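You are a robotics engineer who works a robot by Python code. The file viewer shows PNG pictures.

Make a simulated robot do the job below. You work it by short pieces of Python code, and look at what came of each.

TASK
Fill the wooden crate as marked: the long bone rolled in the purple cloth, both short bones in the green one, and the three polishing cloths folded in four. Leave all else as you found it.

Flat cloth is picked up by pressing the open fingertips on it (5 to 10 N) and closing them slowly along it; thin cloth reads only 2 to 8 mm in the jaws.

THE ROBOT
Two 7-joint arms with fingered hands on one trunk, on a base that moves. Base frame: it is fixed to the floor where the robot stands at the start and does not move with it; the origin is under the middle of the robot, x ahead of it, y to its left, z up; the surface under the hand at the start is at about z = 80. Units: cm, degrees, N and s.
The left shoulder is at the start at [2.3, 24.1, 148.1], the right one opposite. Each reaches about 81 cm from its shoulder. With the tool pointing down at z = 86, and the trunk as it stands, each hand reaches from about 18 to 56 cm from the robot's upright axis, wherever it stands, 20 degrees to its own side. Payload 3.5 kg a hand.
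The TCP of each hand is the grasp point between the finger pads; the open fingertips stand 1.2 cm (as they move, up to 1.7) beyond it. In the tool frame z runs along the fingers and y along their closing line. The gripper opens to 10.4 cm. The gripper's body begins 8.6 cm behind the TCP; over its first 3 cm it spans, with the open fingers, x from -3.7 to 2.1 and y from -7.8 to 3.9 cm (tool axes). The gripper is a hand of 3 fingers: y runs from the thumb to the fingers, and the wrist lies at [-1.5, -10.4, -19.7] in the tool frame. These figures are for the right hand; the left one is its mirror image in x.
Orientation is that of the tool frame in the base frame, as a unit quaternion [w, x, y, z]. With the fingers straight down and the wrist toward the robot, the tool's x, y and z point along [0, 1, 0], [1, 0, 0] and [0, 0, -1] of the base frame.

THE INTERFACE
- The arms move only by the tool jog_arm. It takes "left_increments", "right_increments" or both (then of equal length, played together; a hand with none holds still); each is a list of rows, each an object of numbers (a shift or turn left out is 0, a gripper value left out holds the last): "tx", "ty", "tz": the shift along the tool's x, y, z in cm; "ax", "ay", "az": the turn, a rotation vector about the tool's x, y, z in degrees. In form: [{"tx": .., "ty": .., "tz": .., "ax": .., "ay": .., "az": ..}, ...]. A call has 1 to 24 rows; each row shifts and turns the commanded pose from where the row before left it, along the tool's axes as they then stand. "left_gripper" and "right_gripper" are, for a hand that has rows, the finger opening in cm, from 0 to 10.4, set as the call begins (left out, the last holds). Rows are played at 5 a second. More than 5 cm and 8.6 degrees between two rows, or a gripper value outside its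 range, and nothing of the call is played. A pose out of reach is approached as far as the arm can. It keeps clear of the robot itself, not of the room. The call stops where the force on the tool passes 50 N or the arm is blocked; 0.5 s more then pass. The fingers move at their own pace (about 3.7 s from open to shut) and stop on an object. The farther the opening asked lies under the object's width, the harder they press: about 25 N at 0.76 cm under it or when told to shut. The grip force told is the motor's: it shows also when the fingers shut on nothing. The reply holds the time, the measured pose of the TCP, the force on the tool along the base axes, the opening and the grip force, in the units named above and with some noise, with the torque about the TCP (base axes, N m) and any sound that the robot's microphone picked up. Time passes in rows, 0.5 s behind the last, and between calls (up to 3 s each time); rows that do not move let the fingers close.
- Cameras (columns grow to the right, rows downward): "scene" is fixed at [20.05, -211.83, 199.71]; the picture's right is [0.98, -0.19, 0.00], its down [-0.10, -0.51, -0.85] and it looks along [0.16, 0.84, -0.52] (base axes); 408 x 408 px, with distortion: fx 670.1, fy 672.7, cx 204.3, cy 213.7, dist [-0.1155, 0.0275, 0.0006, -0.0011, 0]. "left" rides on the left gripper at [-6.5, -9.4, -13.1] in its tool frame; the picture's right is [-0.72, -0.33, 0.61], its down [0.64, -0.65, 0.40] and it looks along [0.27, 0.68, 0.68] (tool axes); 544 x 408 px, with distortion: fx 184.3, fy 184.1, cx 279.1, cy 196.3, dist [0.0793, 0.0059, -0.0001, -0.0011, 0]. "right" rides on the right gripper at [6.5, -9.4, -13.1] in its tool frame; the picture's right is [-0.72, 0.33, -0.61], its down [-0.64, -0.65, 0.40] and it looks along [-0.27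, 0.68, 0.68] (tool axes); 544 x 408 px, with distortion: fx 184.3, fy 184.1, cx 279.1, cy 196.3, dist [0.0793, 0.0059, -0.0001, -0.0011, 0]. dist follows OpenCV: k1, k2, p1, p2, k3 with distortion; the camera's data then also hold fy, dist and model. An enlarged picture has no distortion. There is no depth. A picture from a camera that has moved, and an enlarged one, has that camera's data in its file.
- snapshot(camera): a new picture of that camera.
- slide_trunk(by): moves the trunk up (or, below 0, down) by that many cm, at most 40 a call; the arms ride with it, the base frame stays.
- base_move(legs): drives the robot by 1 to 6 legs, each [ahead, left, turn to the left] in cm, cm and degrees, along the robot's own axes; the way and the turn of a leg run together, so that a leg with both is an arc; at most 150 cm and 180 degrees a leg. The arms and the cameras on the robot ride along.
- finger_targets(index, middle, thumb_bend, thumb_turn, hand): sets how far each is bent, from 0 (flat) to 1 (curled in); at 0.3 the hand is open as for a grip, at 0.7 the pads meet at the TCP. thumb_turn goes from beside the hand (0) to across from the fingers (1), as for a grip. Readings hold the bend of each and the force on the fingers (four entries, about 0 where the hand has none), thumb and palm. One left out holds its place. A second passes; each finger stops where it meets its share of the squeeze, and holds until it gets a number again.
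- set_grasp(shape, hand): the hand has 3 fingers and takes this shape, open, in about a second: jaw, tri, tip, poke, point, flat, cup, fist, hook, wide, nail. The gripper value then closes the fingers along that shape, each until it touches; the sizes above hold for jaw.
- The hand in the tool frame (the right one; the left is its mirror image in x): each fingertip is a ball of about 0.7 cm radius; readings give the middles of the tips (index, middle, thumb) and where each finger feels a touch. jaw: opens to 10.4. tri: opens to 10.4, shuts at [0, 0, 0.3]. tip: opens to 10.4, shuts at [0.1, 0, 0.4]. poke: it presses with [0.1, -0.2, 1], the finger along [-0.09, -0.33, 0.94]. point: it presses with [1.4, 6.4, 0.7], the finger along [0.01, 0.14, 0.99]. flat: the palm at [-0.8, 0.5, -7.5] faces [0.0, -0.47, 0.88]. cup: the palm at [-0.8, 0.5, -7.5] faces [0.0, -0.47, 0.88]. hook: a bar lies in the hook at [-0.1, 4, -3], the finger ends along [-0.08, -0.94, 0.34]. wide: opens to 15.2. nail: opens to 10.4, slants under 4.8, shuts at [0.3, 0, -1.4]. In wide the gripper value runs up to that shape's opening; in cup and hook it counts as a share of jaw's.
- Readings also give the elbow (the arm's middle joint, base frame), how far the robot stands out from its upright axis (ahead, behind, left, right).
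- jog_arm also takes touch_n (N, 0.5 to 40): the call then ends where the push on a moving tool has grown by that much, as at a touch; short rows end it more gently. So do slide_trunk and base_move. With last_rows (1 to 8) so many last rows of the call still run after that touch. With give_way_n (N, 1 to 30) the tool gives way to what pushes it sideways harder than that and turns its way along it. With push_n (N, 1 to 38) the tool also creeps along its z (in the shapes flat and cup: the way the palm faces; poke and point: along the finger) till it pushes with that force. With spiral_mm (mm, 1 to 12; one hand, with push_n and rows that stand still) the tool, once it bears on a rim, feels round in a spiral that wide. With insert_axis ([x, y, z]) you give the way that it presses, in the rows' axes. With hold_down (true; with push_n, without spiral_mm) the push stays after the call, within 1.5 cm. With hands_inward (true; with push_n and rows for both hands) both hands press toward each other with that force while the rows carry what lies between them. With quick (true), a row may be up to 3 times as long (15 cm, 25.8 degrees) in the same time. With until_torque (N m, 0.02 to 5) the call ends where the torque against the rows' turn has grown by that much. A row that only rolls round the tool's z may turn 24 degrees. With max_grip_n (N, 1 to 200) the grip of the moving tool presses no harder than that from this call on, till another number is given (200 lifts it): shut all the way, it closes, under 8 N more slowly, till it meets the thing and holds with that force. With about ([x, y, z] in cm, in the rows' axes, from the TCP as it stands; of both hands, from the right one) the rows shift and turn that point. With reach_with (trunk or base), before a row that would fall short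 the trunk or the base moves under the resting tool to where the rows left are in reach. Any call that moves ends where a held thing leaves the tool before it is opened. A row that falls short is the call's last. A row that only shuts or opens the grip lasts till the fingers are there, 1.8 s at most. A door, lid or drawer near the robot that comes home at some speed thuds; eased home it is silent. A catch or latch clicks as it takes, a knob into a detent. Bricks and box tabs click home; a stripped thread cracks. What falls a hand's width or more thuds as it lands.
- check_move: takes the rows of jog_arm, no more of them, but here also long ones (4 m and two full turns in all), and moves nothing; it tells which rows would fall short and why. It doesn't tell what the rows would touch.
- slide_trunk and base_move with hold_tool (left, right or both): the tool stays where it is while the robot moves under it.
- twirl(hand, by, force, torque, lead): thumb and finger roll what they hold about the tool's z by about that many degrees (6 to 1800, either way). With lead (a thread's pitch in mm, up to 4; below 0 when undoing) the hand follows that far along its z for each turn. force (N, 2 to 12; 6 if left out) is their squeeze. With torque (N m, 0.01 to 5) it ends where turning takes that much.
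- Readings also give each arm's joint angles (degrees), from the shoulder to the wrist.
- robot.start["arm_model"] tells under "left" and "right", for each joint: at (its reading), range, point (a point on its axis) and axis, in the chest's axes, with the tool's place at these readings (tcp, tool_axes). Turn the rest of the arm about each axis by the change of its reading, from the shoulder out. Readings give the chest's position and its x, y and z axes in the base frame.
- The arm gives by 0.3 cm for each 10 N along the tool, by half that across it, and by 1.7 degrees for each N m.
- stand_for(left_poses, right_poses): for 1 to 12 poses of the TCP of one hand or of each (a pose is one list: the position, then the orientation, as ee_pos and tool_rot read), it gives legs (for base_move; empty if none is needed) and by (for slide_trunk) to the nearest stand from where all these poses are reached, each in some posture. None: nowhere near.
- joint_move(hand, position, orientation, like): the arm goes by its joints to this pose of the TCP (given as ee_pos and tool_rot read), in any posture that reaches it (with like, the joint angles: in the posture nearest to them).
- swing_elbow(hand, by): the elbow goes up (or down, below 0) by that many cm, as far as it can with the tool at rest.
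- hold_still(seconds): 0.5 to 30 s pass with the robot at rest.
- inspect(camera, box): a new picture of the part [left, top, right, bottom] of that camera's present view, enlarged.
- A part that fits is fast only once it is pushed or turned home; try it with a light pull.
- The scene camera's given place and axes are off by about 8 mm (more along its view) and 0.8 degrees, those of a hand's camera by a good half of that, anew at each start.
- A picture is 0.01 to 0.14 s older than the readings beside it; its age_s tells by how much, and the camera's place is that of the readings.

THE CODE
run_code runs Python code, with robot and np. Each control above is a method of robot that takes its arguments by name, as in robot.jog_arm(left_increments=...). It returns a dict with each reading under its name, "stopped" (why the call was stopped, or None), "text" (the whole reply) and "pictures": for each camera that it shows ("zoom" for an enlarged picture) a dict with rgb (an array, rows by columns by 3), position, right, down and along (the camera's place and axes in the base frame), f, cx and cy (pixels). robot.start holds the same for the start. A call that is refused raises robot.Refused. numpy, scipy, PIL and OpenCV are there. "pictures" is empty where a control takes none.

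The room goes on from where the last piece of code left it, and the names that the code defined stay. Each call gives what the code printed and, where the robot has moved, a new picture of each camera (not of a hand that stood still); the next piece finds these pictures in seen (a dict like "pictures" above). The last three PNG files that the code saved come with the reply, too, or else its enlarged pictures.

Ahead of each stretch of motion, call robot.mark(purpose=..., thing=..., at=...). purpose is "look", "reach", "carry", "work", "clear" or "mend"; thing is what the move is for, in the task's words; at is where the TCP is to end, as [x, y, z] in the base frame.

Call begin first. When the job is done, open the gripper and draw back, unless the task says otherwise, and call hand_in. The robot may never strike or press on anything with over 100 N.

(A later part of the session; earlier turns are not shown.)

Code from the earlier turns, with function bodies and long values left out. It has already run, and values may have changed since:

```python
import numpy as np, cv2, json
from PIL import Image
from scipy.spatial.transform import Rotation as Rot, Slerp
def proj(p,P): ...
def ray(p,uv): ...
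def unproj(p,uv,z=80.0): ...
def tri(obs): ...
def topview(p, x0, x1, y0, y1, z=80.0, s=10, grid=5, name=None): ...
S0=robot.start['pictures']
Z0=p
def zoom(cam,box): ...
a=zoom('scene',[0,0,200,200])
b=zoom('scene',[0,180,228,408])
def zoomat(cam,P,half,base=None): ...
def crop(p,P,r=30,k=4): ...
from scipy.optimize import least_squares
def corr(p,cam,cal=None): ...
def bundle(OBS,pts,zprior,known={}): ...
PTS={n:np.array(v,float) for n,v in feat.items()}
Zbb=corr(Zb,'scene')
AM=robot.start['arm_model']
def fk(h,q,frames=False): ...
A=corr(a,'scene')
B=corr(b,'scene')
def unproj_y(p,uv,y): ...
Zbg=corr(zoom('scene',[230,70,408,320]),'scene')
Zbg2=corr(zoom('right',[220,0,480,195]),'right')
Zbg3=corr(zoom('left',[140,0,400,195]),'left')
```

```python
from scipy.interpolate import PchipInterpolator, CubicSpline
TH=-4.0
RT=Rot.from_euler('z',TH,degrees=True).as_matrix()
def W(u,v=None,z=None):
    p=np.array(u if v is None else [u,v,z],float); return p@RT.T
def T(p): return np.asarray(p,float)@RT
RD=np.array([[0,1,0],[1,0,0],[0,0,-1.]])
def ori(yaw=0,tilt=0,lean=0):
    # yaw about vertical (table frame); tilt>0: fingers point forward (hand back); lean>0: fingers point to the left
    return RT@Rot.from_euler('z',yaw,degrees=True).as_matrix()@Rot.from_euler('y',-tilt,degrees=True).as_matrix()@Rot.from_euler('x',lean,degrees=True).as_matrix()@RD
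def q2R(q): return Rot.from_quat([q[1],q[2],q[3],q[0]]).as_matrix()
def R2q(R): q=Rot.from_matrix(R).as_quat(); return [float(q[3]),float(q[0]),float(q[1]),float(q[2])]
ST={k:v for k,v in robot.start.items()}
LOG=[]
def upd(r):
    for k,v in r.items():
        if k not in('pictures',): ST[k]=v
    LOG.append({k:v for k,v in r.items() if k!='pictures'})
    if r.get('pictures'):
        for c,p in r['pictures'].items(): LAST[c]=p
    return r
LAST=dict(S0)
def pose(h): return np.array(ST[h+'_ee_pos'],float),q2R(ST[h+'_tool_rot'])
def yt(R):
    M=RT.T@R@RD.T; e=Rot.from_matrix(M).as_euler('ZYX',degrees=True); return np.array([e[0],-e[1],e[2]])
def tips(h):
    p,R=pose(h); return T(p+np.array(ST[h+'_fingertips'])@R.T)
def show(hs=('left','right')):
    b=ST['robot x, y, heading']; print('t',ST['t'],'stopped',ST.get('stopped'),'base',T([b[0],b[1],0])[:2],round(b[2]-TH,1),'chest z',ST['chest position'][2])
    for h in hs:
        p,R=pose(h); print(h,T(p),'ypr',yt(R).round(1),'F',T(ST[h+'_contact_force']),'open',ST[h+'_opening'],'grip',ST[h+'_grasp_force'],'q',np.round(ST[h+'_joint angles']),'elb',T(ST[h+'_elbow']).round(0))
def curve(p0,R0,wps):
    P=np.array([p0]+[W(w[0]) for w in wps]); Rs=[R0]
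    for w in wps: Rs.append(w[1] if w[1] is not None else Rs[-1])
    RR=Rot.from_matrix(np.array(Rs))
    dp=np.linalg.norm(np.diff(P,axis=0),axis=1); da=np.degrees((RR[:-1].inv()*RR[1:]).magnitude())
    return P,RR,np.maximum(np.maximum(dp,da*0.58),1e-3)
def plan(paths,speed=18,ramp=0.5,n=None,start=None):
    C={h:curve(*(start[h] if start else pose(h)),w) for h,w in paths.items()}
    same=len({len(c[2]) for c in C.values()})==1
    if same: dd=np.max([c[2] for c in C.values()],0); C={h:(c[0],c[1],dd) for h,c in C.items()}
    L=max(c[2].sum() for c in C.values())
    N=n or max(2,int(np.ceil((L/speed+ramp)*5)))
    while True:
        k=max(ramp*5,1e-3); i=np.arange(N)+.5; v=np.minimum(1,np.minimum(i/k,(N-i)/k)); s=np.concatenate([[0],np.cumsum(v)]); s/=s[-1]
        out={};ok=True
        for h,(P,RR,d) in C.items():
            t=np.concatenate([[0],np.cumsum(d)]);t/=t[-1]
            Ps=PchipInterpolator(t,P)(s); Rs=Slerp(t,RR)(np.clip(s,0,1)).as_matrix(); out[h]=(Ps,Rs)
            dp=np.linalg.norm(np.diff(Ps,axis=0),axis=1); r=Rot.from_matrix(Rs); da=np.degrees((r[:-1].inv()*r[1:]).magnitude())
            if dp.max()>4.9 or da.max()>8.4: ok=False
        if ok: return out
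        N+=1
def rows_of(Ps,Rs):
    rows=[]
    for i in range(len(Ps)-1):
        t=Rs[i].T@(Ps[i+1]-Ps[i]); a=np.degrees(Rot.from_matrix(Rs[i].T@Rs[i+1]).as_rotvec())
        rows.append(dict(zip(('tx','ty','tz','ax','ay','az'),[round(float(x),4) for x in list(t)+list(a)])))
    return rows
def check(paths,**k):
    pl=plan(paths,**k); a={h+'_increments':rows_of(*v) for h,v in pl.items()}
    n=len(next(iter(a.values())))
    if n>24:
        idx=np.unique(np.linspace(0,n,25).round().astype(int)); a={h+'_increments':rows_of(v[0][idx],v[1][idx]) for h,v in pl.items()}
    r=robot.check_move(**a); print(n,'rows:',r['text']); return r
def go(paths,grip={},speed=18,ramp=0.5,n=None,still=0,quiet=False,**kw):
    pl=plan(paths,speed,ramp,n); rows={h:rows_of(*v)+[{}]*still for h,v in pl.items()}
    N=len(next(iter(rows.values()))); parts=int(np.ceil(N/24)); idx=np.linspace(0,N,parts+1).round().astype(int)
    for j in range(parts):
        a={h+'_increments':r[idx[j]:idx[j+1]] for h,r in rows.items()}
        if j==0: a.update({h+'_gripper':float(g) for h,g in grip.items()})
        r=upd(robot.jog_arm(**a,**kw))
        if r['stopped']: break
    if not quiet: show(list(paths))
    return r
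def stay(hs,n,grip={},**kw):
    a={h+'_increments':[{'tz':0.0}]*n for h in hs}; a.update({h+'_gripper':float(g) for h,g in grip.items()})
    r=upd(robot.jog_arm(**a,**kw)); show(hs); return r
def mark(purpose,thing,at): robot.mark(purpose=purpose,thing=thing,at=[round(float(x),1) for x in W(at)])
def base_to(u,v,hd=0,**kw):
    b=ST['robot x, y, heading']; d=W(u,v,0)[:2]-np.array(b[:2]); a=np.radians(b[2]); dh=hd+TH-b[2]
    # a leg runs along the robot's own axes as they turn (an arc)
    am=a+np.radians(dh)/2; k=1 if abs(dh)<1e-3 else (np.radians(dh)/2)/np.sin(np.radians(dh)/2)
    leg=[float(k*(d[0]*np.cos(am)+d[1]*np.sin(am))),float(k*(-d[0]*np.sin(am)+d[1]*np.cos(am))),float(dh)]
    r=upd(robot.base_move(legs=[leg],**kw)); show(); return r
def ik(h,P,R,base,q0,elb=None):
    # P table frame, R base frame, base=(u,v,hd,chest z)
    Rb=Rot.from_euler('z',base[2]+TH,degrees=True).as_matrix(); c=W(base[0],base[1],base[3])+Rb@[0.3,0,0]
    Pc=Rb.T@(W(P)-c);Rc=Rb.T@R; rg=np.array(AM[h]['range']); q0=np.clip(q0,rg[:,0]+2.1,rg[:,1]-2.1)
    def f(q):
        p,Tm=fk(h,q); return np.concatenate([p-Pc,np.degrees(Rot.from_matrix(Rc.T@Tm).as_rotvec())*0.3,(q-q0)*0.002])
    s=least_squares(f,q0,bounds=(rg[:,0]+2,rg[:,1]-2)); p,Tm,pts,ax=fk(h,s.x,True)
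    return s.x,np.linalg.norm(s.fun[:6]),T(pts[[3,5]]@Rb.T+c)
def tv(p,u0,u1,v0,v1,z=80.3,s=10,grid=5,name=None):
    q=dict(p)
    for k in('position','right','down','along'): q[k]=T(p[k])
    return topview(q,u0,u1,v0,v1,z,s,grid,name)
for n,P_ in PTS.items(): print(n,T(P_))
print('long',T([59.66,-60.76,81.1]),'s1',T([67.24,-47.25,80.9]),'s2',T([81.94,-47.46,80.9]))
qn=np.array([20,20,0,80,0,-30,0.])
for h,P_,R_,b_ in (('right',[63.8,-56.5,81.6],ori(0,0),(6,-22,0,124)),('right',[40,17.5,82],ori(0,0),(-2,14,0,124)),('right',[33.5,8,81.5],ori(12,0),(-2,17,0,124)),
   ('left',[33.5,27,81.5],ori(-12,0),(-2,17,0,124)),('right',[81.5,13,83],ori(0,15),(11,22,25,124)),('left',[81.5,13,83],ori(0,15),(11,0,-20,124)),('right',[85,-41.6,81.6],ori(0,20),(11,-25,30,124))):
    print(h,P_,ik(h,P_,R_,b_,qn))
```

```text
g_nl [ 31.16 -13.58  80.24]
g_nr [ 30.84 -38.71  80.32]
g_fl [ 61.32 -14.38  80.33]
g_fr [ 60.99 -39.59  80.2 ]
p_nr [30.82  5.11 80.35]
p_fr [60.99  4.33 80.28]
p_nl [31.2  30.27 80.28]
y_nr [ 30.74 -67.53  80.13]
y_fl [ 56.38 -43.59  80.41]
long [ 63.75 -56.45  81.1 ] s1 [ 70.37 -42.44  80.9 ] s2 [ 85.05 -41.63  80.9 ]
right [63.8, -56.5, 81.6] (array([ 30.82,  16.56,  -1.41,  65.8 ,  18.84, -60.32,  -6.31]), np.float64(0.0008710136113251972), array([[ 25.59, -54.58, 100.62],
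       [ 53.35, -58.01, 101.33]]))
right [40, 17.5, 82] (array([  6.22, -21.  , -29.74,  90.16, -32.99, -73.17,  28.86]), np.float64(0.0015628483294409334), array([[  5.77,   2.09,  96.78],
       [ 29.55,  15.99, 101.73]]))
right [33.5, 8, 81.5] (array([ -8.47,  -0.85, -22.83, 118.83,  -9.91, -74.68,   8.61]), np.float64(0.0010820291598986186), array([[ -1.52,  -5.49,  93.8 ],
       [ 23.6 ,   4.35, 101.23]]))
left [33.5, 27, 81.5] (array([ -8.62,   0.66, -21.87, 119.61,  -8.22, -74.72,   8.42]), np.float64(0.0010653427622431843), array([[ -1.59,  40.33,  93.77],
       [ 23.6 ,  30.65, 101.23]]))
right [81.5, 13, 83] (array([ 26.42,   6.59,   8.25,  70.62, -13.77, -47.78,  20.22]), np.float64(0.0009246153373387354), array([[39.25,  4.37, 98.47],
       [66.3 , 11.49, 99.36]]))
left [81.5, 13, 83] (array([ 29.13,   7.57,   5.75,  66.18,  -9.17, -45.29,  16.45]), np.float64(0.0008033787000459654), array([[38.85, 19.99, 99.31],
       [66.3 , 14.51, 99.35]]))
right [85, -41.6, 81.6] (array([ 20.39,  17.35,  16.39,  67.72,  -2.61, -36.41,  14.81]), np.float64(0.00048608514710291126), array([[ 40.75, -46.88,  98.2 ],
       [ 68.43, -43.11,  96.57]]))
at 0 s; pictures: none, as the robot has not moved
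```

```python
mark('reach','long bone',[58,-56,95])
base_to(6,-22)
r=go({'right':[([57,-56,95],ori(0,0))],'left':[([42,3,101],ori(-10,0))]},grip={'right':5.5})
print(ST['right_fingertips'],ST['right_bend'])
r=upd(robot.slide_trunk(by=-24,hold_tool='both')); show(); print(r['text'])
```

```text
t 2.3 stopped None base [  6.24 -21.87] -0.1 chest z 148.15
left [ 34.29 -24.22 103.66] ypr [ 0. -0.  0.] F [ 0.03 -0.5   0.3 ] open 10.35 grip 0.0 q [ 15.   9. -73. 109. -19. -94.  71.] elb [ 17.   4. 119.]
right [ 30.94 -57.67  93.24] ypr [ 0. -0.  0.] F [-0.25  0.68 -0.4 ] open 10.35 grip 0.0 q [-35.  35.  -3. 106.  14. -31.  23.] elb [ -4. -63. 126.]
t 5.0 stopped None base [  6.24 -21.89] -0.1 chest z 148.21
right [ 57.07 -56.04  94.95] ypr [ 0.1 -0.   0. ] F [-0.43  0.37 -0.2 ] open 5.45 grip 0.0 q [ 20.  27. -21.  64.  27. -40.   8.] elb [ 20. -59. 123.]
left [ 42.1    2.92 100.98] ypr [-9.8 -0.   0. ] F [-0.17 -0.41 -0.1 ] open 10.35 grip 0.0 q [ 17.  57. -59. 114.  10. -50.  60.] elb [ 15.  26. 131.]
[[0.63, 3.49, 0.37], [-1.04, 3.41, 0.42], [-0.04, -3.53, 0.3]] [0.49, 0.49, 0.5, 1.0]
t 7.7 stopped None base [  6.25 -21.89] -0.1 chest z 132.07
left [ 42.08   2.94 101.08] ypr [-9.8  0.1  0.1] F [ 0.11 -0.19  0.3 ] open 10.35 grip 0.0 q [ 31.  71. -51. 141.  31. -69.  60.] elb [ 17.  30. 122.]
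right [ 57.04 -56.07  95.05] ypr [0.  0.2 0. ] F [-0.36  0.88 -0.8 ] open 5.45 grip 0.1 q [ 20.  38. -15.  99.  31. -69.  18.] elb [ 20. -64. 110.]
t: 7.7
left_ee_pos: [42.18, 0.0, 101.08]
left_tool_rot: [0.0, 0.787, 0.617, 0.001]
left_contact_force: [0.1, -0.2, 0.3]
left_torque: [0.04, 0.05, 0.01]
left_opening: 10.35
left_grasp_force: 0.0
left_shape: jaw
left_bend: [0.3, 0.3, 0.3, 0.97]
left_finger forces: [0.0, 0.0, 0.0, 0.0, 0.1, 0.0]
left_fingertips: [[-0.59, 5.77, 0.3], [1.11, 5.9, 0.33], [-0.06, -5.84, 0.23]]
left_joint angles: [31.0, 71.0, -51.3, 140.7, 31.2, -68.7, 59.5]
left_elbow: [19.2, 28.61, 122.3]
left hand out of reach, approached as far as the arm can: row 1
right_ee_pos: [52.99, -59.91, 95.05]
right_tool_rot: [0.001, 0.731, 0.682, 0.001]
right_contact_force: [-0.3, 0.9, -0.8]
right_torque: [-0.11, -0.09, -0.07]
right_opening: 5.45
right_grasp_force: 0.1
right_shape: jaw
right_bend: [0.49, 0.49, 0.5, 1.0]
right_finger forces: [0.0, 0.0, 0.1, 0.0, 0.0, 0.0]
right_fingertips: [[0.63, 3.49, 0.37], [-1.04, 3.41, 0.42], [-0.04, -3.53, 0.3]]
right_joint angles: [20.4, 38.2, -14.6, 99.1, 30.7, -69.4, 18.3]
right_elbow: [15.3, -65.3, 109.7]
trunk travel left (down, up): [-41.4, 34.0]
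robot x, y, heading: [4.71, -22.27, -4.1]
stands out: [58.0, 24.0, 59.0, 49.0]
chest position: [6.46, -22.45, 132.07]
chest axes: [[0.9961, -0.0701, -0.0544], [0.0702, 0.9975, 0.0], [0.0542, -0.0038, 0.9985]]
at 8 s; pictures: scene, right, left
```

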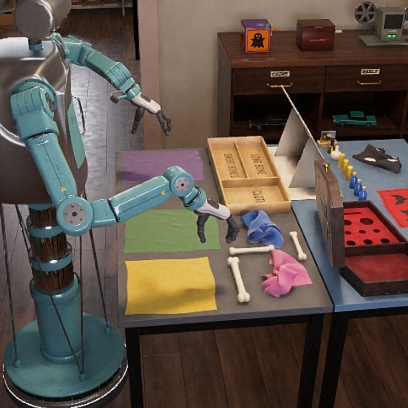

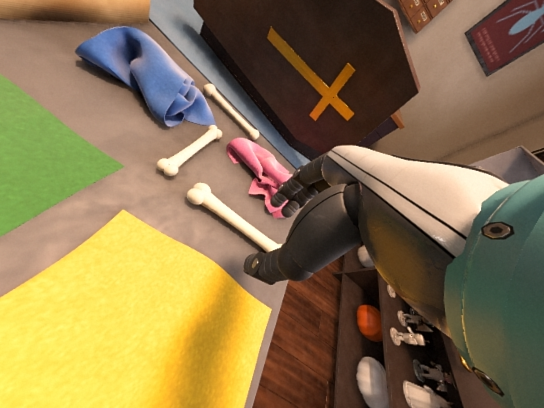

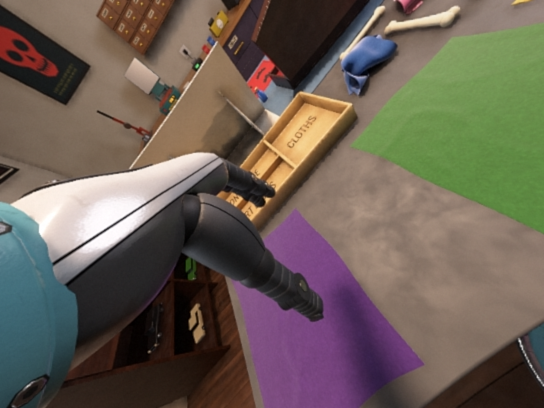

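```python
def pic(cam):
    return corr(robot.snapshot(camera=cam)['pictures'][cam],cam)
def zc(cam,P,half):
    b=pic(cam); return corr(zoomat(cam,W(P),half,b),cam)
z1=zc('right',[68,-48,81],90)
zs=zc('scene',[66,-48,81],50)
a_=tv(z1,50,92,-72,-28,z=81.1,s=12); b_=tv(Zbb,50,92,-72,-28,z=81.1,s=12)
Image.fromarray(np.hstack([a_,b_])).save('a.png'); Image.fromarray(z1['rgb']).save('b.png')
check({'right':[([63.2,-56.4,88],None),([63.8,-56.5,81.4],ori(0.5,0))]});
```

```text
7 rows: every row is in reach
right fingertips at the last pose, as now bent (base frame): [[63.2, -60.4, 80.9], [63.0, -62.1, 80.9], [56.2, -60.6, 81.0]]
at 8 s; pictures: scene, a.png, b.png
```

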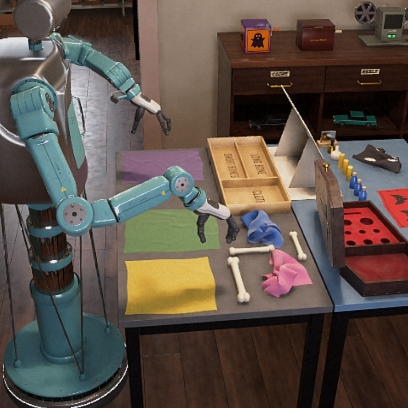

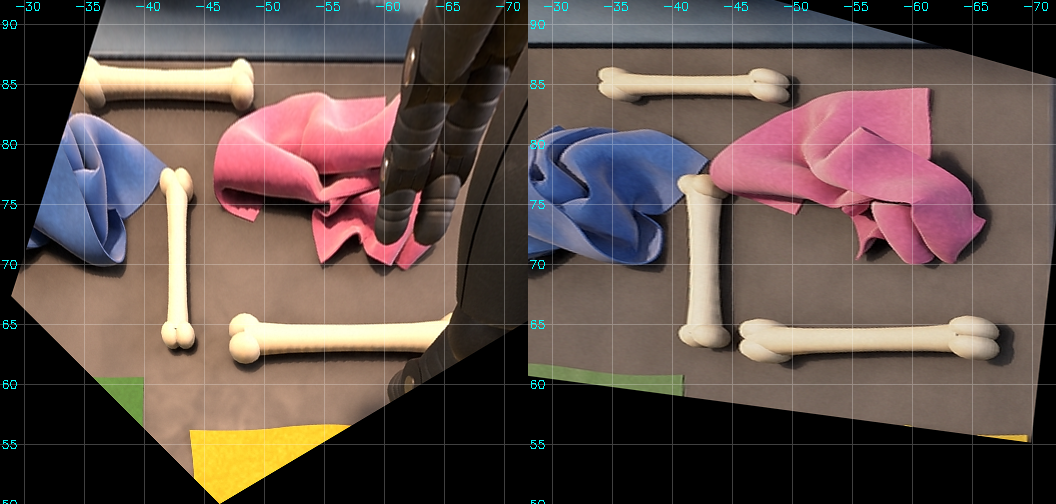

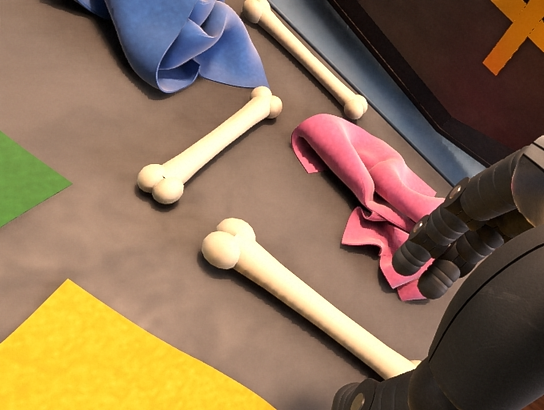

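```python
mark('reach','long bone',[63.75,-56.9,81.4])
r=go({'right':[([63.0,-56.8,88.5],ori(0.5,0)),([63.75,-56.9,81.45],ori(0.5,0))]},speed=14)
r=stay(['right'],8,grip={'right':0},max_grip_n=15)
print(ST['right_fingertips'],ST['right_finger forces']); print(r['text'][-400:])
```

```text
t 10.0 stopped None base [  6.25 -21.89] -0.1 chest z 132.12
right [ 63.68 -56.91  81.36] ypr [ 0.6 -0.2  0.2] F [-0.55  0.76 -0.1 ] open 5.45 grip 0.1 q [ 34.  24. -22.  52.  32. -41.   0.] elb [ 27. -57. 109.]
t 13.3 stopped None base [  6.25 -21.89] -0.1 chest z 132.11
right [ 63.67 -56.92  81.31] ypr [ 0.6 -0.2  0.2] F [-0.53  0.36 -0.2 ] open 1.54 grip 15.4 q [ 34.  24. -22.  52.  32. -41.   0.] elb [ 27. -57. 109.]
[[0.55, 1.22, 0.4], [-1.04, 1.19, 0.32], [-0.01, -1.81, 0.31]] [9.1, 5.3, 0.0, 0.0, 13.7, 0.0]
ngles: [34.0, 24.2, -21.9, 51.7, 32.1, -40.8, 0.2]
right_elbow: [22.5, -59.09, 109.4]
right joints allow a turn about the tool's z of: [70.0, -30.0]
trunk travel left (down, up): [-41.4, 34.0]
robot x, y, heading: [4.71, -22.27, -4.1]
stands out: [63.0, 24.0, 59.0, 43.0]
chest position: [6.43, -22.45, 132.11]
chest axes: [[0.9961, -0.0701, -0.054], [0.0702, 0.9975, 0.0], [0.0539, -0.0038, 0.9985]]
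at 13 s; pictures: scene, right
```

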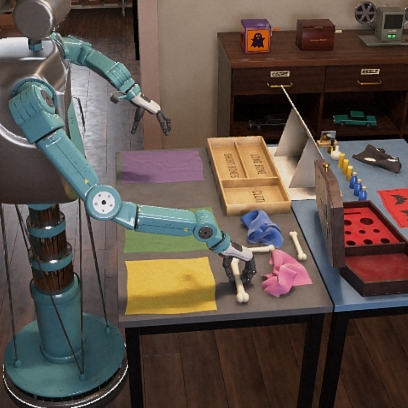

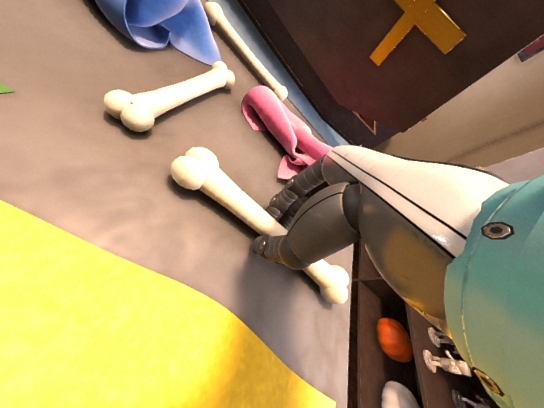

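```python
def baseT():
    b=ST['robot x, y, heading']; return np.append(T([b[0],b[1],0])[:2],b[2]-TH)
def checkfrom(B,paths,dz=0,verbose=True):
    # poses as they would lie from stand B=(u,v,hd), tried from the present stand
    b=baseT(); Rz=Rot.from_euler('z',b[2]-(B[2] if len(B)>2 else 0),degrees=True).as_matrix(); a={}
    for h,w in paths.items():
        p0,R0=pose(h); Ps=[p0];Rs=[R0]
        for P_,R_ in w:
            Ps.append(W(Rz@(np.array(P_,float)-[B[0],B[1],dz])+[b[0],b[1],0])); Rs.append(Rz@R_)
        a[h+'_increments']=rows_of(Ps,Rs)
    r=robot.check_move(**a); t=' | '.join(l for l in r['text'].split('\n') if 'fingertips' not in l)
    if verbose: print(B,t)
    return t
for B in ((6,2),(6,6),(6,10),(8,4),(4,14)):
    checkfrom(B,{'right':[([52,17.4,92],ori(0,0)),([52,17.4,81.7],ori(0,0)),([59,8,88],ori(15,0)),([59,8,81.2],ori(15,0)),([54,8,89],ori(15,10)),([48,8,83],ori(15,25))],
                 'left':[([52,42,95],ori(-10,0)),([52,42,95],ori(-10,0)),([59,27,88],ori(-10,0)),([59,27,81.2],ori(-10,0)),([54,27,89],ori(-10,10)),([48,27,83],ori(-10,25))]})
print('flat')
for B in ((6,2),(6,-2),(6,-6),(2,-2),(0,4),(-4,10),(6,6)):
  for yw in (0,-20):
    print(yw,end=' ')
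    checkfrom(B,{'left':[([53,17.4,85],ori(yw,28)),([53,17.4,77],ori(yw,28)),([44,17.4,77],ori(yw,28)),([35,17.4,77],ori(yw,28)),([27,17.4,77],ori(yw,28))]})
```

```text
(6, 2) right hand would fall short: row 2 (row 2: the arm would meet the robot's body; short by 4.6 cm and 0.0 degrees; another posture of the arm reaches the last pose; with reach_with the robot looks for a place from which the rows are in reach)
(6, 6) every row is in reach
(6, 10) every row is in reach
(8, 4) every row is in reach
(4, 14) every row is in reach
flat
0 (6, 2) every row is in reach
-20 (6, 2) every row is in reach
0 (6, -2) every row is in reach
-20 (6, -2) every row is in reach
0 (6, -6) every row is in reach
-20 (6, -6) every row is in reach
0 (2, -2) every row is in reach
-20 (2, -2) every row is in reach
0 (0, 4) every row is in reach
-20 (0, 4) every row is in reach
0 (-4, 10) every row is in reach
-20 (-4, 10) every row is in reach
0 (6, 6) every row is in reach
-20 (6, 6) every row is in reach
at 13 s; pictures: scene
```

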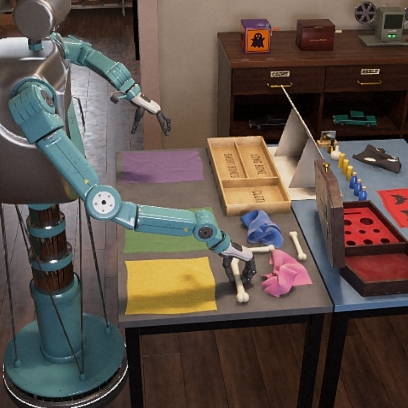

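```python
mark('carry','long bone',[52,17.2,81.7])
r=go({'right':[([63.2,-56.7,85.5],None),([57,-46,92],ori(0,0))]})
base_to(6.25,7)
pl=pic('left');pr=pic('right');ps=zc('scene',[48,15,80],48)
Image.fromarray(np.hstack([tv(pr,25,70,-5,40,s=11),tv(ps,25,70,-5,40,s=11)])).save('a.png')
```

```text
t 15.4 stopped None base [  6.25 -21.89] -0.1 chest z 132.12
right [ 56.95 -45.93  92.04] ypr [ 0. -0.  0.] F [-0.29 -0.22 -1.4 ] open 1.54 grip 14.7 q [ 21.  25. -23. 100.  15. -72.  26.] elb [ 21. -58. 106.]
t 17.2 stopped None base [6.   7.49] 0.0 chest z 132.11
left [ 42.05  32.46 100.93] ypr [-9.8  0.1 -0.1] F [ 0.02 -0.3   0.2 ] open 10.35 grip 0.1 q [ 31.  71. -51. 141.  31. -68.  60.] elb [ 17.  59. 122.]
right [ 57.08 -16.44  92.07] ypr [ 0.   0.  -0.2] F [ 0.14  0.91 -1.6 ] open 1.5 grip 15.1 q [ 21.  25. -23. 100.  15. -72.  26.] elb [ 21. -29. 106.]
at 17 s; pictures: scene, right, left, a.png
```

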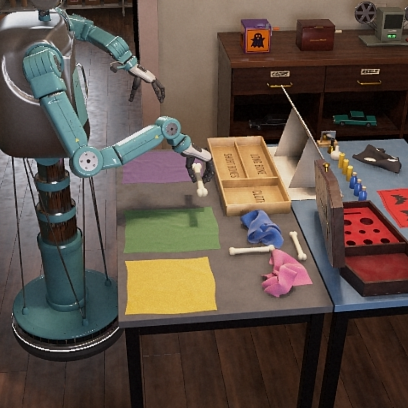

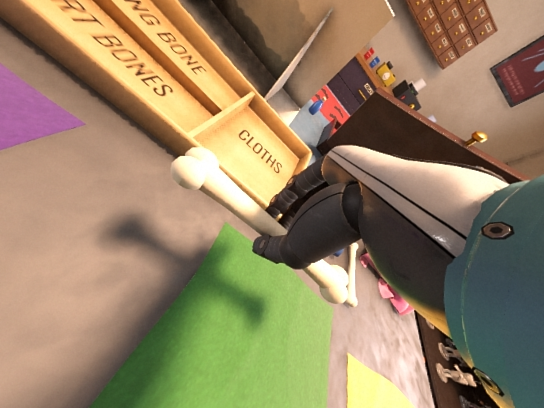

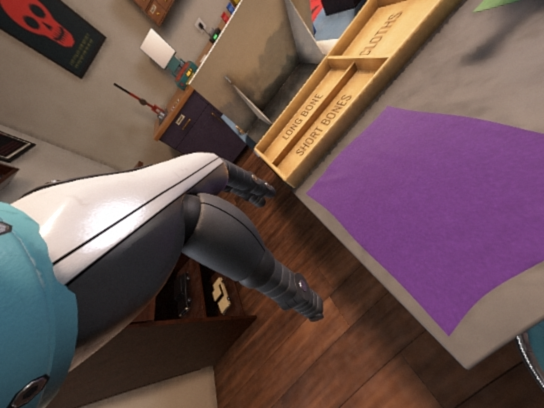

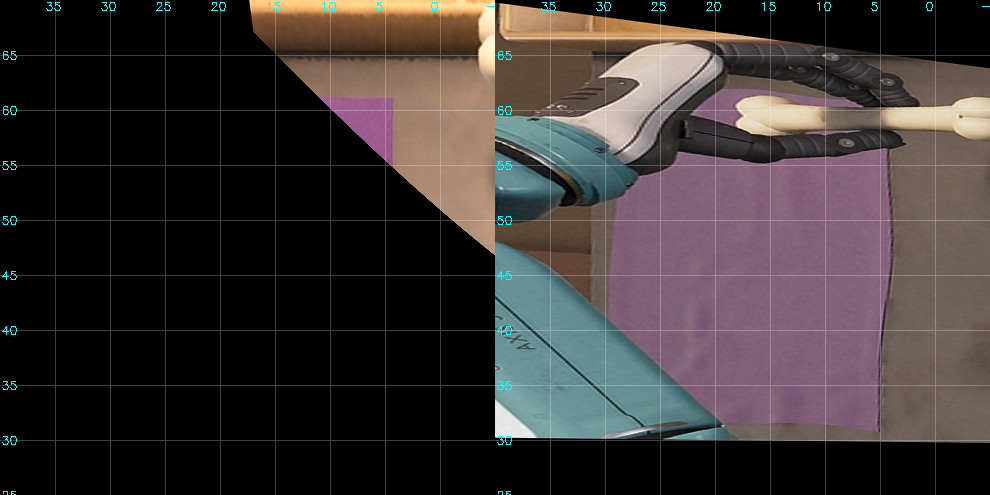

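```python
zl=corr(zoom('left',[240,60,544,360]),'left')
zr=corr(zoom('right',[150,120,390,320]),'right')
a_=tv(zl,26,92,-2,36,s=12); 
p_,R_=pose('right')
b_=tv(pr,26,92,-35,3,z=p_[2]-0.2,s=12)
Image.fromarray(np.hstack([a_,b_])).save('a.png')
print(T(p_), T(unproj(pr,[(188,172),(201,163),(334,289),(337,279)],p_[2]-0.2)))
```

```text
[ 57.08 -16.44  92.07] [[ 56.54  -7.78  91.87]
 [ 58.01  -7.89  91.87]
 [ 56.51 -25.55  91.87]
 [ 57.72 -25.85  91.87]]
at 17 s; pictures: a.png
```

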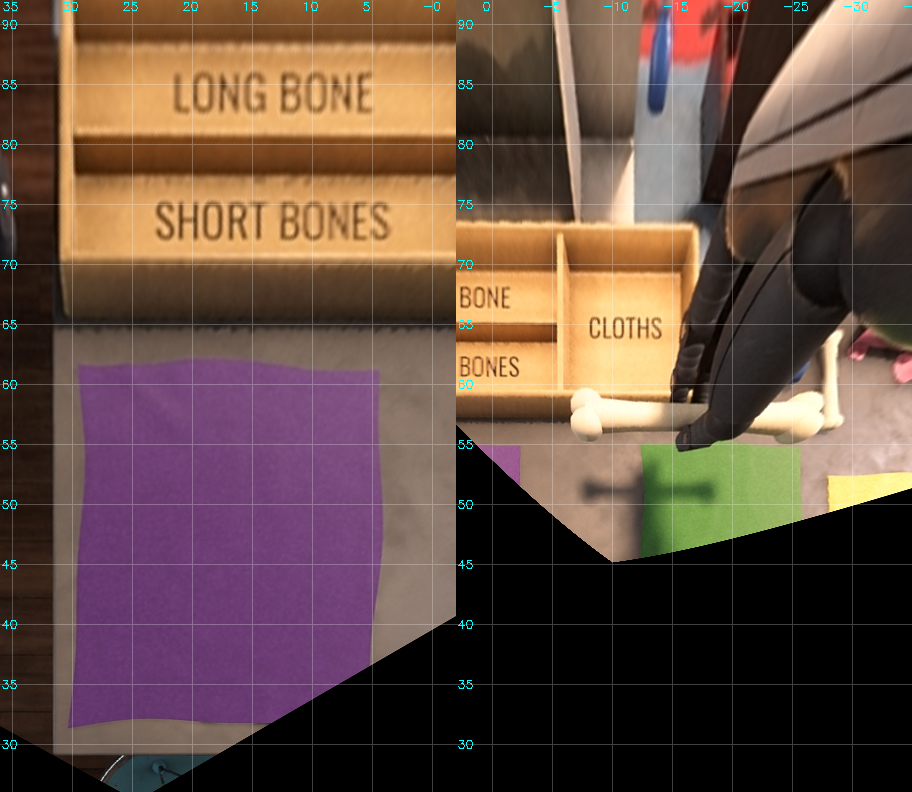

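```python
mark('carry','long bone',[50.5,17.3,81.6])
r=go({'right':[([52,11,89.5],ori(0,0)),([50.5,17.3,82.6],ori(0,0))],'left':[([51,37,95],ori(-12,0)),([56,37,90],ori(-12,0))]},grip={'left':3.0})
r=go({'right':[([50.5,17.3,81.4],ori(0,0))]},n=4,ramp=0,touch_n=3)
print(r['text'][:600])
```

```text
t 20.3 stopped None base [6.01 7.51] 0.0 chest z 132.08
right [50.49 17.17 82.62] ypr [ 0.  -0.1  0.1] F [-0.65  0.66 -1.3 ] open 1.5 grip 14.6 q [ 41. -10. -77.  60.  -1. -69.  78.] elb [ 28.  -9. 109.]
left [56.05 36.81 90.05] ypr [-12.    0.2  -0.1] F [0.  0.  0.4] open 2.85 grip 0.0 q [ 37.  53. -56.  95.  39. -46.  33.] elb [ 23.  54. 116.]
t 21.4 stopped None base [6.01 7.51] 0.0 chest z 132.15
right [50.47 17.23 81.39] ypr [ 0.  -0.2 -0. ] F [ 0.38  0.33 -1.2 ] open 1.5 grip 14.6 q [ 44. -10. -85.  56.   4. -67.  83.] elb [ 29.  -8. 110.]
t: 21.4
left_ee_pos: [58.46, 32.85, 90.06]
left_tool_rot: [0.001, 0.798, 0.603, 0.001]
left_contact_force: [-0.1, -0.3, 0.4]
left_torque: [0.06, 0.03, 0.05]
left_opening: 2.85
left_grasp_force: 0.1
left_shape: jaw
left_bend: [0.59, 0.59, 0.6, 1.0]
left_finger forces: [0.0, 0.1, 0.0, 0.0, 0.0, 0.0]
left_fingertips: [[-0.62, 2.15, 0.35], [1.12, 2.22, 0.41], [0.0, -2.24, 0.33]]
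left_joint angles: [37.3, 53.2, -55.9, 95.4, 38.9, -46.0, 32.9]
left_elbow: [26.3, 52.5, 116.4]
right_ee_pos: [51.55, 13.67, 81.39]
right_tool_rot: [-0.001, 0.731, 0.682, -0.001]
right_contact_force: [0.4, 0.3, -1.2]
right
at 21 s; pictures: scene, right, left
```

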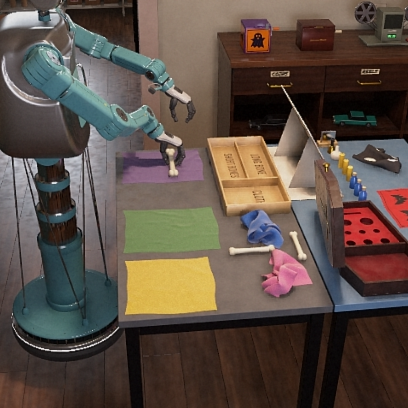

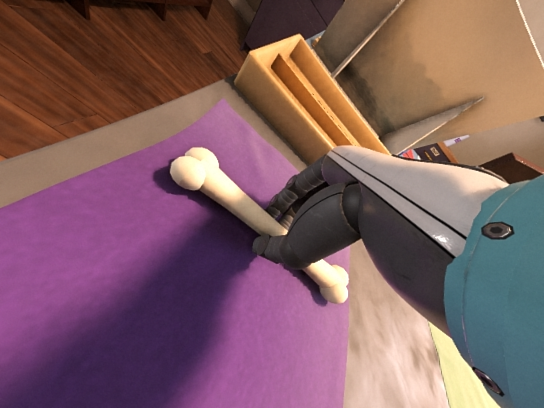

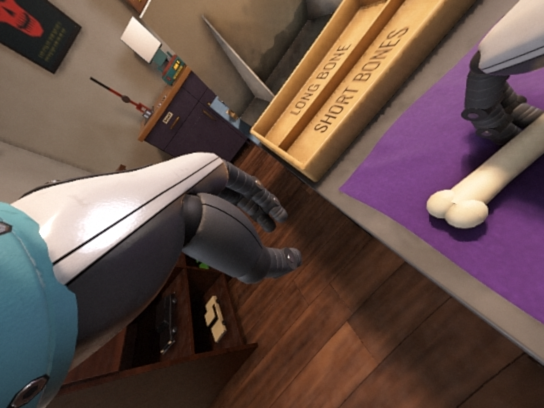

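```python
mark('clear','long bone',[50.5,17.3,85])
r=stay(['right'],2,grip={'right':2.9})
mark('reach','purple cloth',[58.4,7.8,81.2])
r=go({'right':[([50.6,17.0,84.5],ori(0,0)),([56.5,10,86],ori(8,0)),([58.4,7.8,83.5],ori(9,0)),([58.4,7.8,81.5],ori(9,0))],
      'left':[([56.5,35,89],ori(-11,0)),([58.3,28.5,86],ori(-9,0)),([58.9,26.0,83.5],ori(-9,0)),([58.9,26.0,81.5],ori(-9,0))]},speed=14)
r=stay(['left','right'],5,push_n=7)
print(r['text'][-500:]); print(tips('left'),tips('right'),ST['left_finger forces'],ST['right_finger forces'])
```

```text
t 22.8 stopped None base [6.01 7.51] 0.0 chest z 132.15
right [50.46 17.27 81.43] ypr [ 0.1 -0.1  0.1] F [ 0.66  0.55 -0.1 ] open 2.74 grip 0.0 q [ 44. -10. -85.  56.   4. -66.  83.] elb [ 29.  -8. 110.]
t 25.1 stopped None base [6.01 7.51] 0.0 chest z 132.15
right [58.38  7.8  81.54] ypr [ 8.6  0.2 -0. ] F [0.1  0.01 0.1 ] open 2.74 grip 0.0 q [ 51.   4. -84.  58.  16. -51.  68.] elb [ 33. -16. 112.]
left [58.82 26.04 81.46] ypr [-9.2 -0.3  0.2] F [ 0.11 -0.09  0.4 ] open 2.85 grip 0.0 q [ 37.  29. -58.  75.  21. -45.  41.] elb [ 27.  44. 110.]
t 26.6 stopped None base [6.01 7.51] 0.0 chest z 132.16
left [58.93 25.95 81.24] ypr [-9.3  0.1  0.1] F [-0.97  1.03  7.1 ] open 2.94 grip 0.0 q [ 37.  28. -58.  74.  21. -44.  40.] elb [ 27.  44. 110.]
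right [58.43  7.88 81.22] ypr [8.8 0.3 0.1] F [-0.77 -0.45  7.3 ] open 2.9 grip 0.0 q [ 51.   3. -84.  56.  16. -50.  67.] elb [ 33. -16. 112.]
, -, [0.29, -2.58, 1.22]]
right_joint angles: [50.8, 3.3, -83.6, 56.1, 15.5, -49.7, 67.4]
right_elbow: [31.4, -17.8, 111.9]
left joints allow a turn about the tool's z of: [30.0, -90.0]
right joints allow a turn about the tool's z of: [40.0, -30.0]
trunk travel left (down, up): [-41.5, 33.9]
robot x, y, heading: [6.52, 7.07, -4.0]
stands out: [59.0, 24.0, 44.0, 30.0]
chest position: [8.34, 6.81, 132.16]
chest axes: [[0.9962, -0.0701, -0.0526], [0.0702, 0.9975, 0.0001], [0.0525, -0.0038, 0.9986]]
[[60.92 25.02 80.86]
 [61.31 26.7  80.83]
 [56.64 26.3  80.97]] [[60.42  8.69 80.87]
 [60.67  7.07 80.8 ]
 [56.09  7.41 80.88]] [0.0, 0.1, 0.1, 0.0, 3.5, 0.1] [0.0, 0.1, 0.1, 0.1, 2.5, 0.1]
at 27 s; pictures: scene, right, left
```

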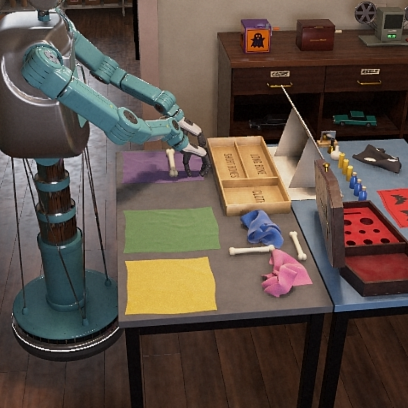

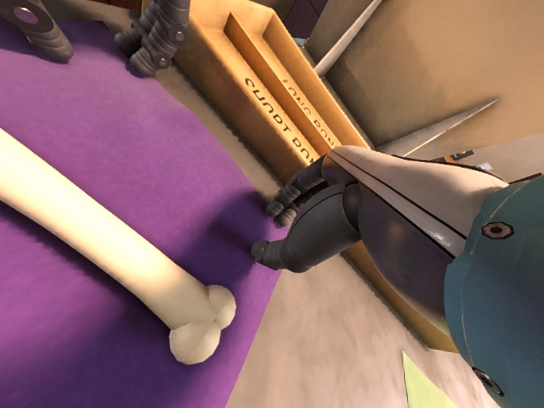

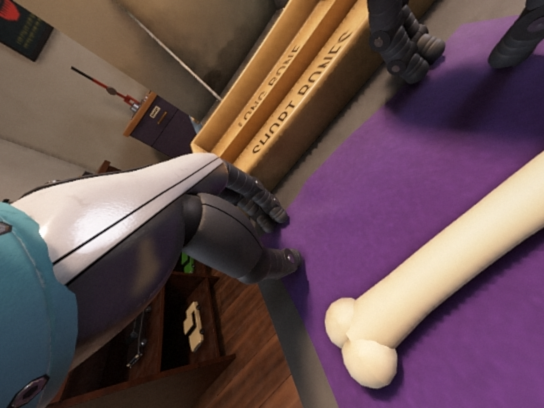

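```python
mark('work','purple cloth',[58.4,7.8,81.2])
r=stay(['left','right'],7,grip={'left':0,'right':0},push_n=7,max_grip_n=25)
print(tips('left'),tips('right'),ST['left_finger forces'],ST['right_finger forces'])
z1=zc('left',[59,26,81],60); z2=zc('right',[58.5,8,81],60); z3=zc('scene',[55,15,81],34)
```

```text
t 29.9 stopped None base [6.01 7.51] 0.0 chest z 132.16
left [58.88 25.85 81.1 ] ypr [-9.3  0.2  0. ] F [-0.51 -1.24  6.7 ] open 0.0 grip 25.0 q [ 37.  28. -58.  73.  21. -44.  40.] elb [ 27.  43. 110.]
right [58.47  7.91 81.09] ypr [8.7 0.4 0.1] F [-1.13  0.32  6.6 ] open 0.0 grip 25.1 q [ 51.   3. -84.  56.  15. -49.  68.] elb [ 33. -15. 112.]
[[58.58 25.22 80.86]
 [58.86 27.05 80.82]
 [59.2  26.03 81.1 ]] [[58.18  8.41 80.9 ]
 [58.52  6.86 80.81]
 [58.51  7.77 80.95]] [0.0, 0.1, 0.0, 0.1, 0.0, 0.0] [0.1, 0.1, 0.0, 0.0, 0.0, 0.0]
at 30 s; pictures: scene, right, left, 099_zoom.png, 101_zoom.png, 103_zoom.png
```

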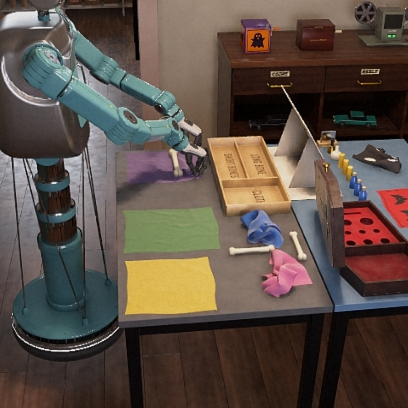

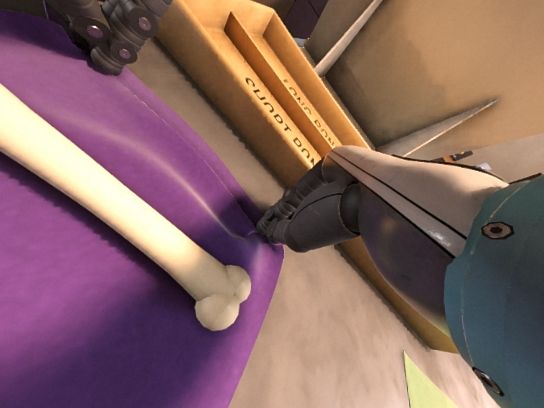

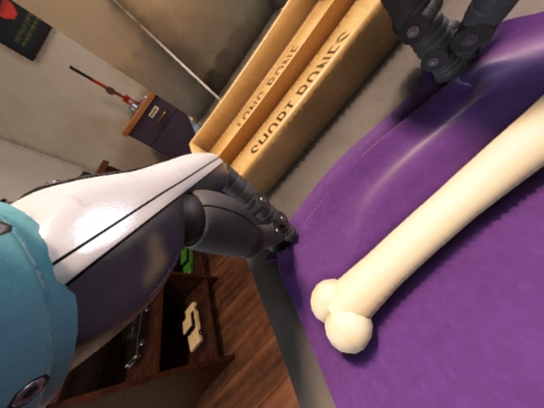

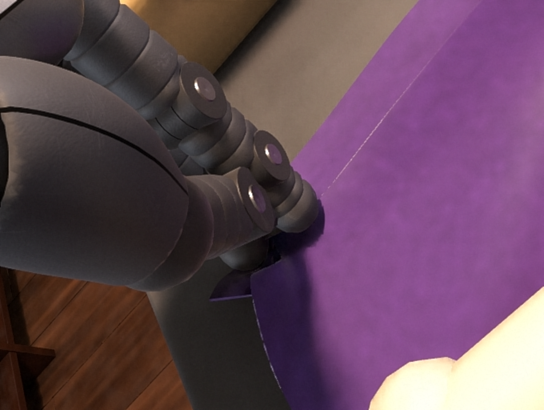

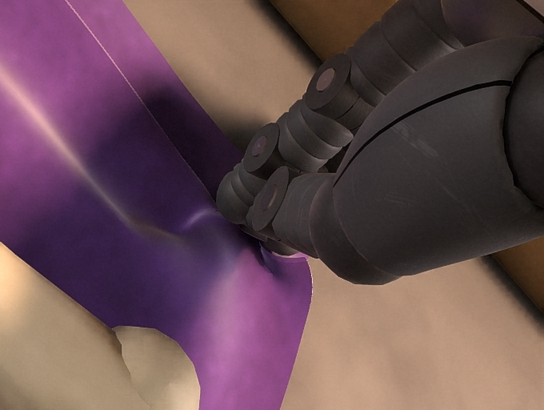

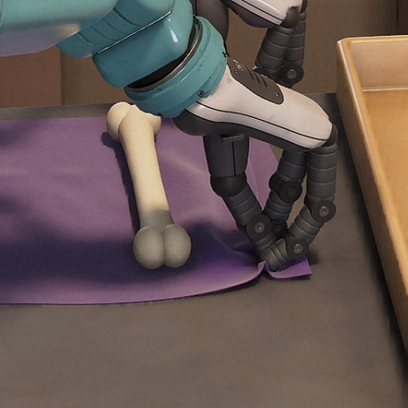

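```python
print(r['text'])
z1=zc('left',[59,26,81],34); z2=zc('right',[58.5,8,81],34); z3=zc('left',[58.5,8,81],34); z4=zc('right',[59,26,81],34)
Image.fromarray(np.vstack([np.hstack([z1['rgb'][:408],z2['rgb'][:408]]),np.hstack([z3['rgb'][:408],z4['rgb'][:408]])])).point(lambda x:255*(x/255)**0.65).save('a.png')
z5=zc('scene',[58,8,81],34)
Image.fromarray(crop(z5,W(58,8,81.5),r=90,k=4)[0]).point(lambda x:255*(x/255)**0.65).save('b.png')
```

```text
t: 29.9
left_ee_pos: [60.54, 21.68, 81.1]
left_tool_rot: [0.001, 0.784, 0.62, 0.001]
left_contact_force: [-0.6, -1.2, 6.7]
left_mean force: [-0.76, -0.96, 5.64]
left_torque: [0.04, 0.09, 0.03]
left_opening: 0.0
left_grasp_force: 25.0
left_shape: jaw
left_bend: [0.72, 0.72, 0.7, 1.0]
left_finger forces: [0.0, 0.1, 0.0, 0.1, 0.0, 0.0]
left_fingertips: [[-0.67, -0.19, 0.24], [1.18, -0.21, 0.28], [0.23, 0.29, 0.0]]
left_joint angles: [36.7, 28.1, -58.4, 73.3, 20.6, -44.2, 40.5]
left_elbow: [29.6, 41.5, 109.8]
right_ee_pos: [58.88, 3.81, 81.09]
right_tool_rot: [0.002, 0.678, 0.736, 0.003]
right_contact_force: [-1.1, 0.4, 6.6]
right_mean force: [-0.77, 0.53, 6.33]
right_torque: [-0.13, -0.08, -0.04]
right_opening: 0.0
right_grasp_force: 25.1
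right_shape: jaw
right_bend: [0.72, 0.72, 0.71, 1.0]
right_finger forces: [0.1, 0.1, 0.0, 0.0, 0.0, 0.0]
right_fingertips: [[0.54, -0.21, 0.19], [-1.04, -0.11, 0.28], [-0.14, 0.02, 0.14]]
right_joint angles: [50.7, 3.0, -83.6, 55.6, 15.1, -49.4, 67.6]
right_elbow: [31.4, -17.6, 111.9]
left joints allow a turn about the tool's z of: [30.0, -90.0]
right joints allow a turn about the tool's z of: [40.0, -30.0]
trunk travel left (down, up): [-41.5, 33.9]
robot x, y, heading: [6.52, 7.07, -4.0]
stands out: [57.0, 24.0, 44.0, 30.0]
chest position: [8.36, 6.79, 132.16]
chest axes: [[0.9961, -0.0701, -0.0528], [0.0702, 0.9975, 0.0002], [0.0526, -0.0039, 0.9986]]
at 30 s; pictures: a.png, b.png
```

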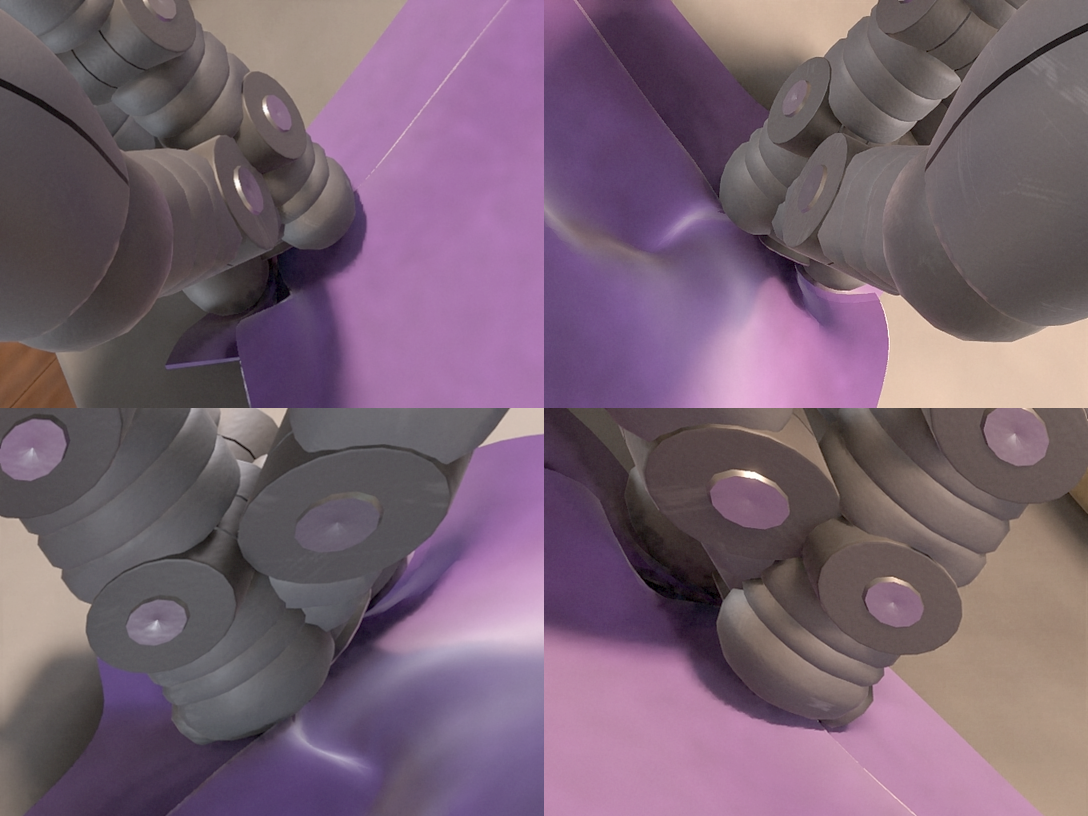

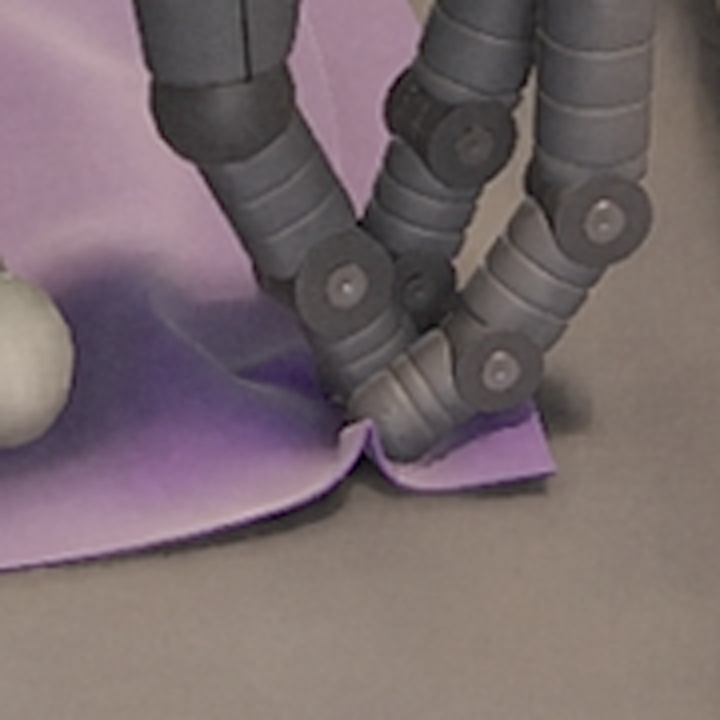

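```python
mark('work','purple cloth',[58,7.9,84])
r=go({'right':[([58.0,7.9,84],ori(9,0))],'left':[([58.4,25.9,84],ori(-9,0))]},speed=6)
def bright(im,g=0.7): return (255*(im/255.)**g).astype(np.uint8)
z5=zc('scene',[55,15,82],34); Image.fromarray(cv2.resize(bright(z5['rgb']),None,fx=2,fy=2,interpolation=cv2.INTER_CUBIC)).save('b.png')
print(ST['left_fingertips'],ST['right_fingertips'])
```

```text
t 31.4 stopped None base [6.01 7.51] 0.0 chest z 132.15
right [57.96  7.82 83.6 ] ypr [ 9.2 -0.2  0.1] F [-0.46  0.87 -1.  ] open 0.0 grip 10.8 q [ 52.   6. -82.  64.  17. -55.  66.] elb [ 33. -17. 112.]
left [58.37 26.09 83.59] ypr [-8.7 -0.2  0.1] F [ 0.18  0.31 -0.4 ] open 0.0 grip 10.6 q [ 36.  31. -57.  81.  21. -50.  42.] elb [ 26.  45. 110.]
[[-0.61, 0.13, 0.48], [1.18, 0.12, 0.32], [0.19, 0.28, 0.13]] [[0.7, 0.18, 0.37], [-1.12, 0.16, 0.46], [-0.16, -0.1, 0.14]]
at 31 s; pictures: scene, right, left, b.png
```

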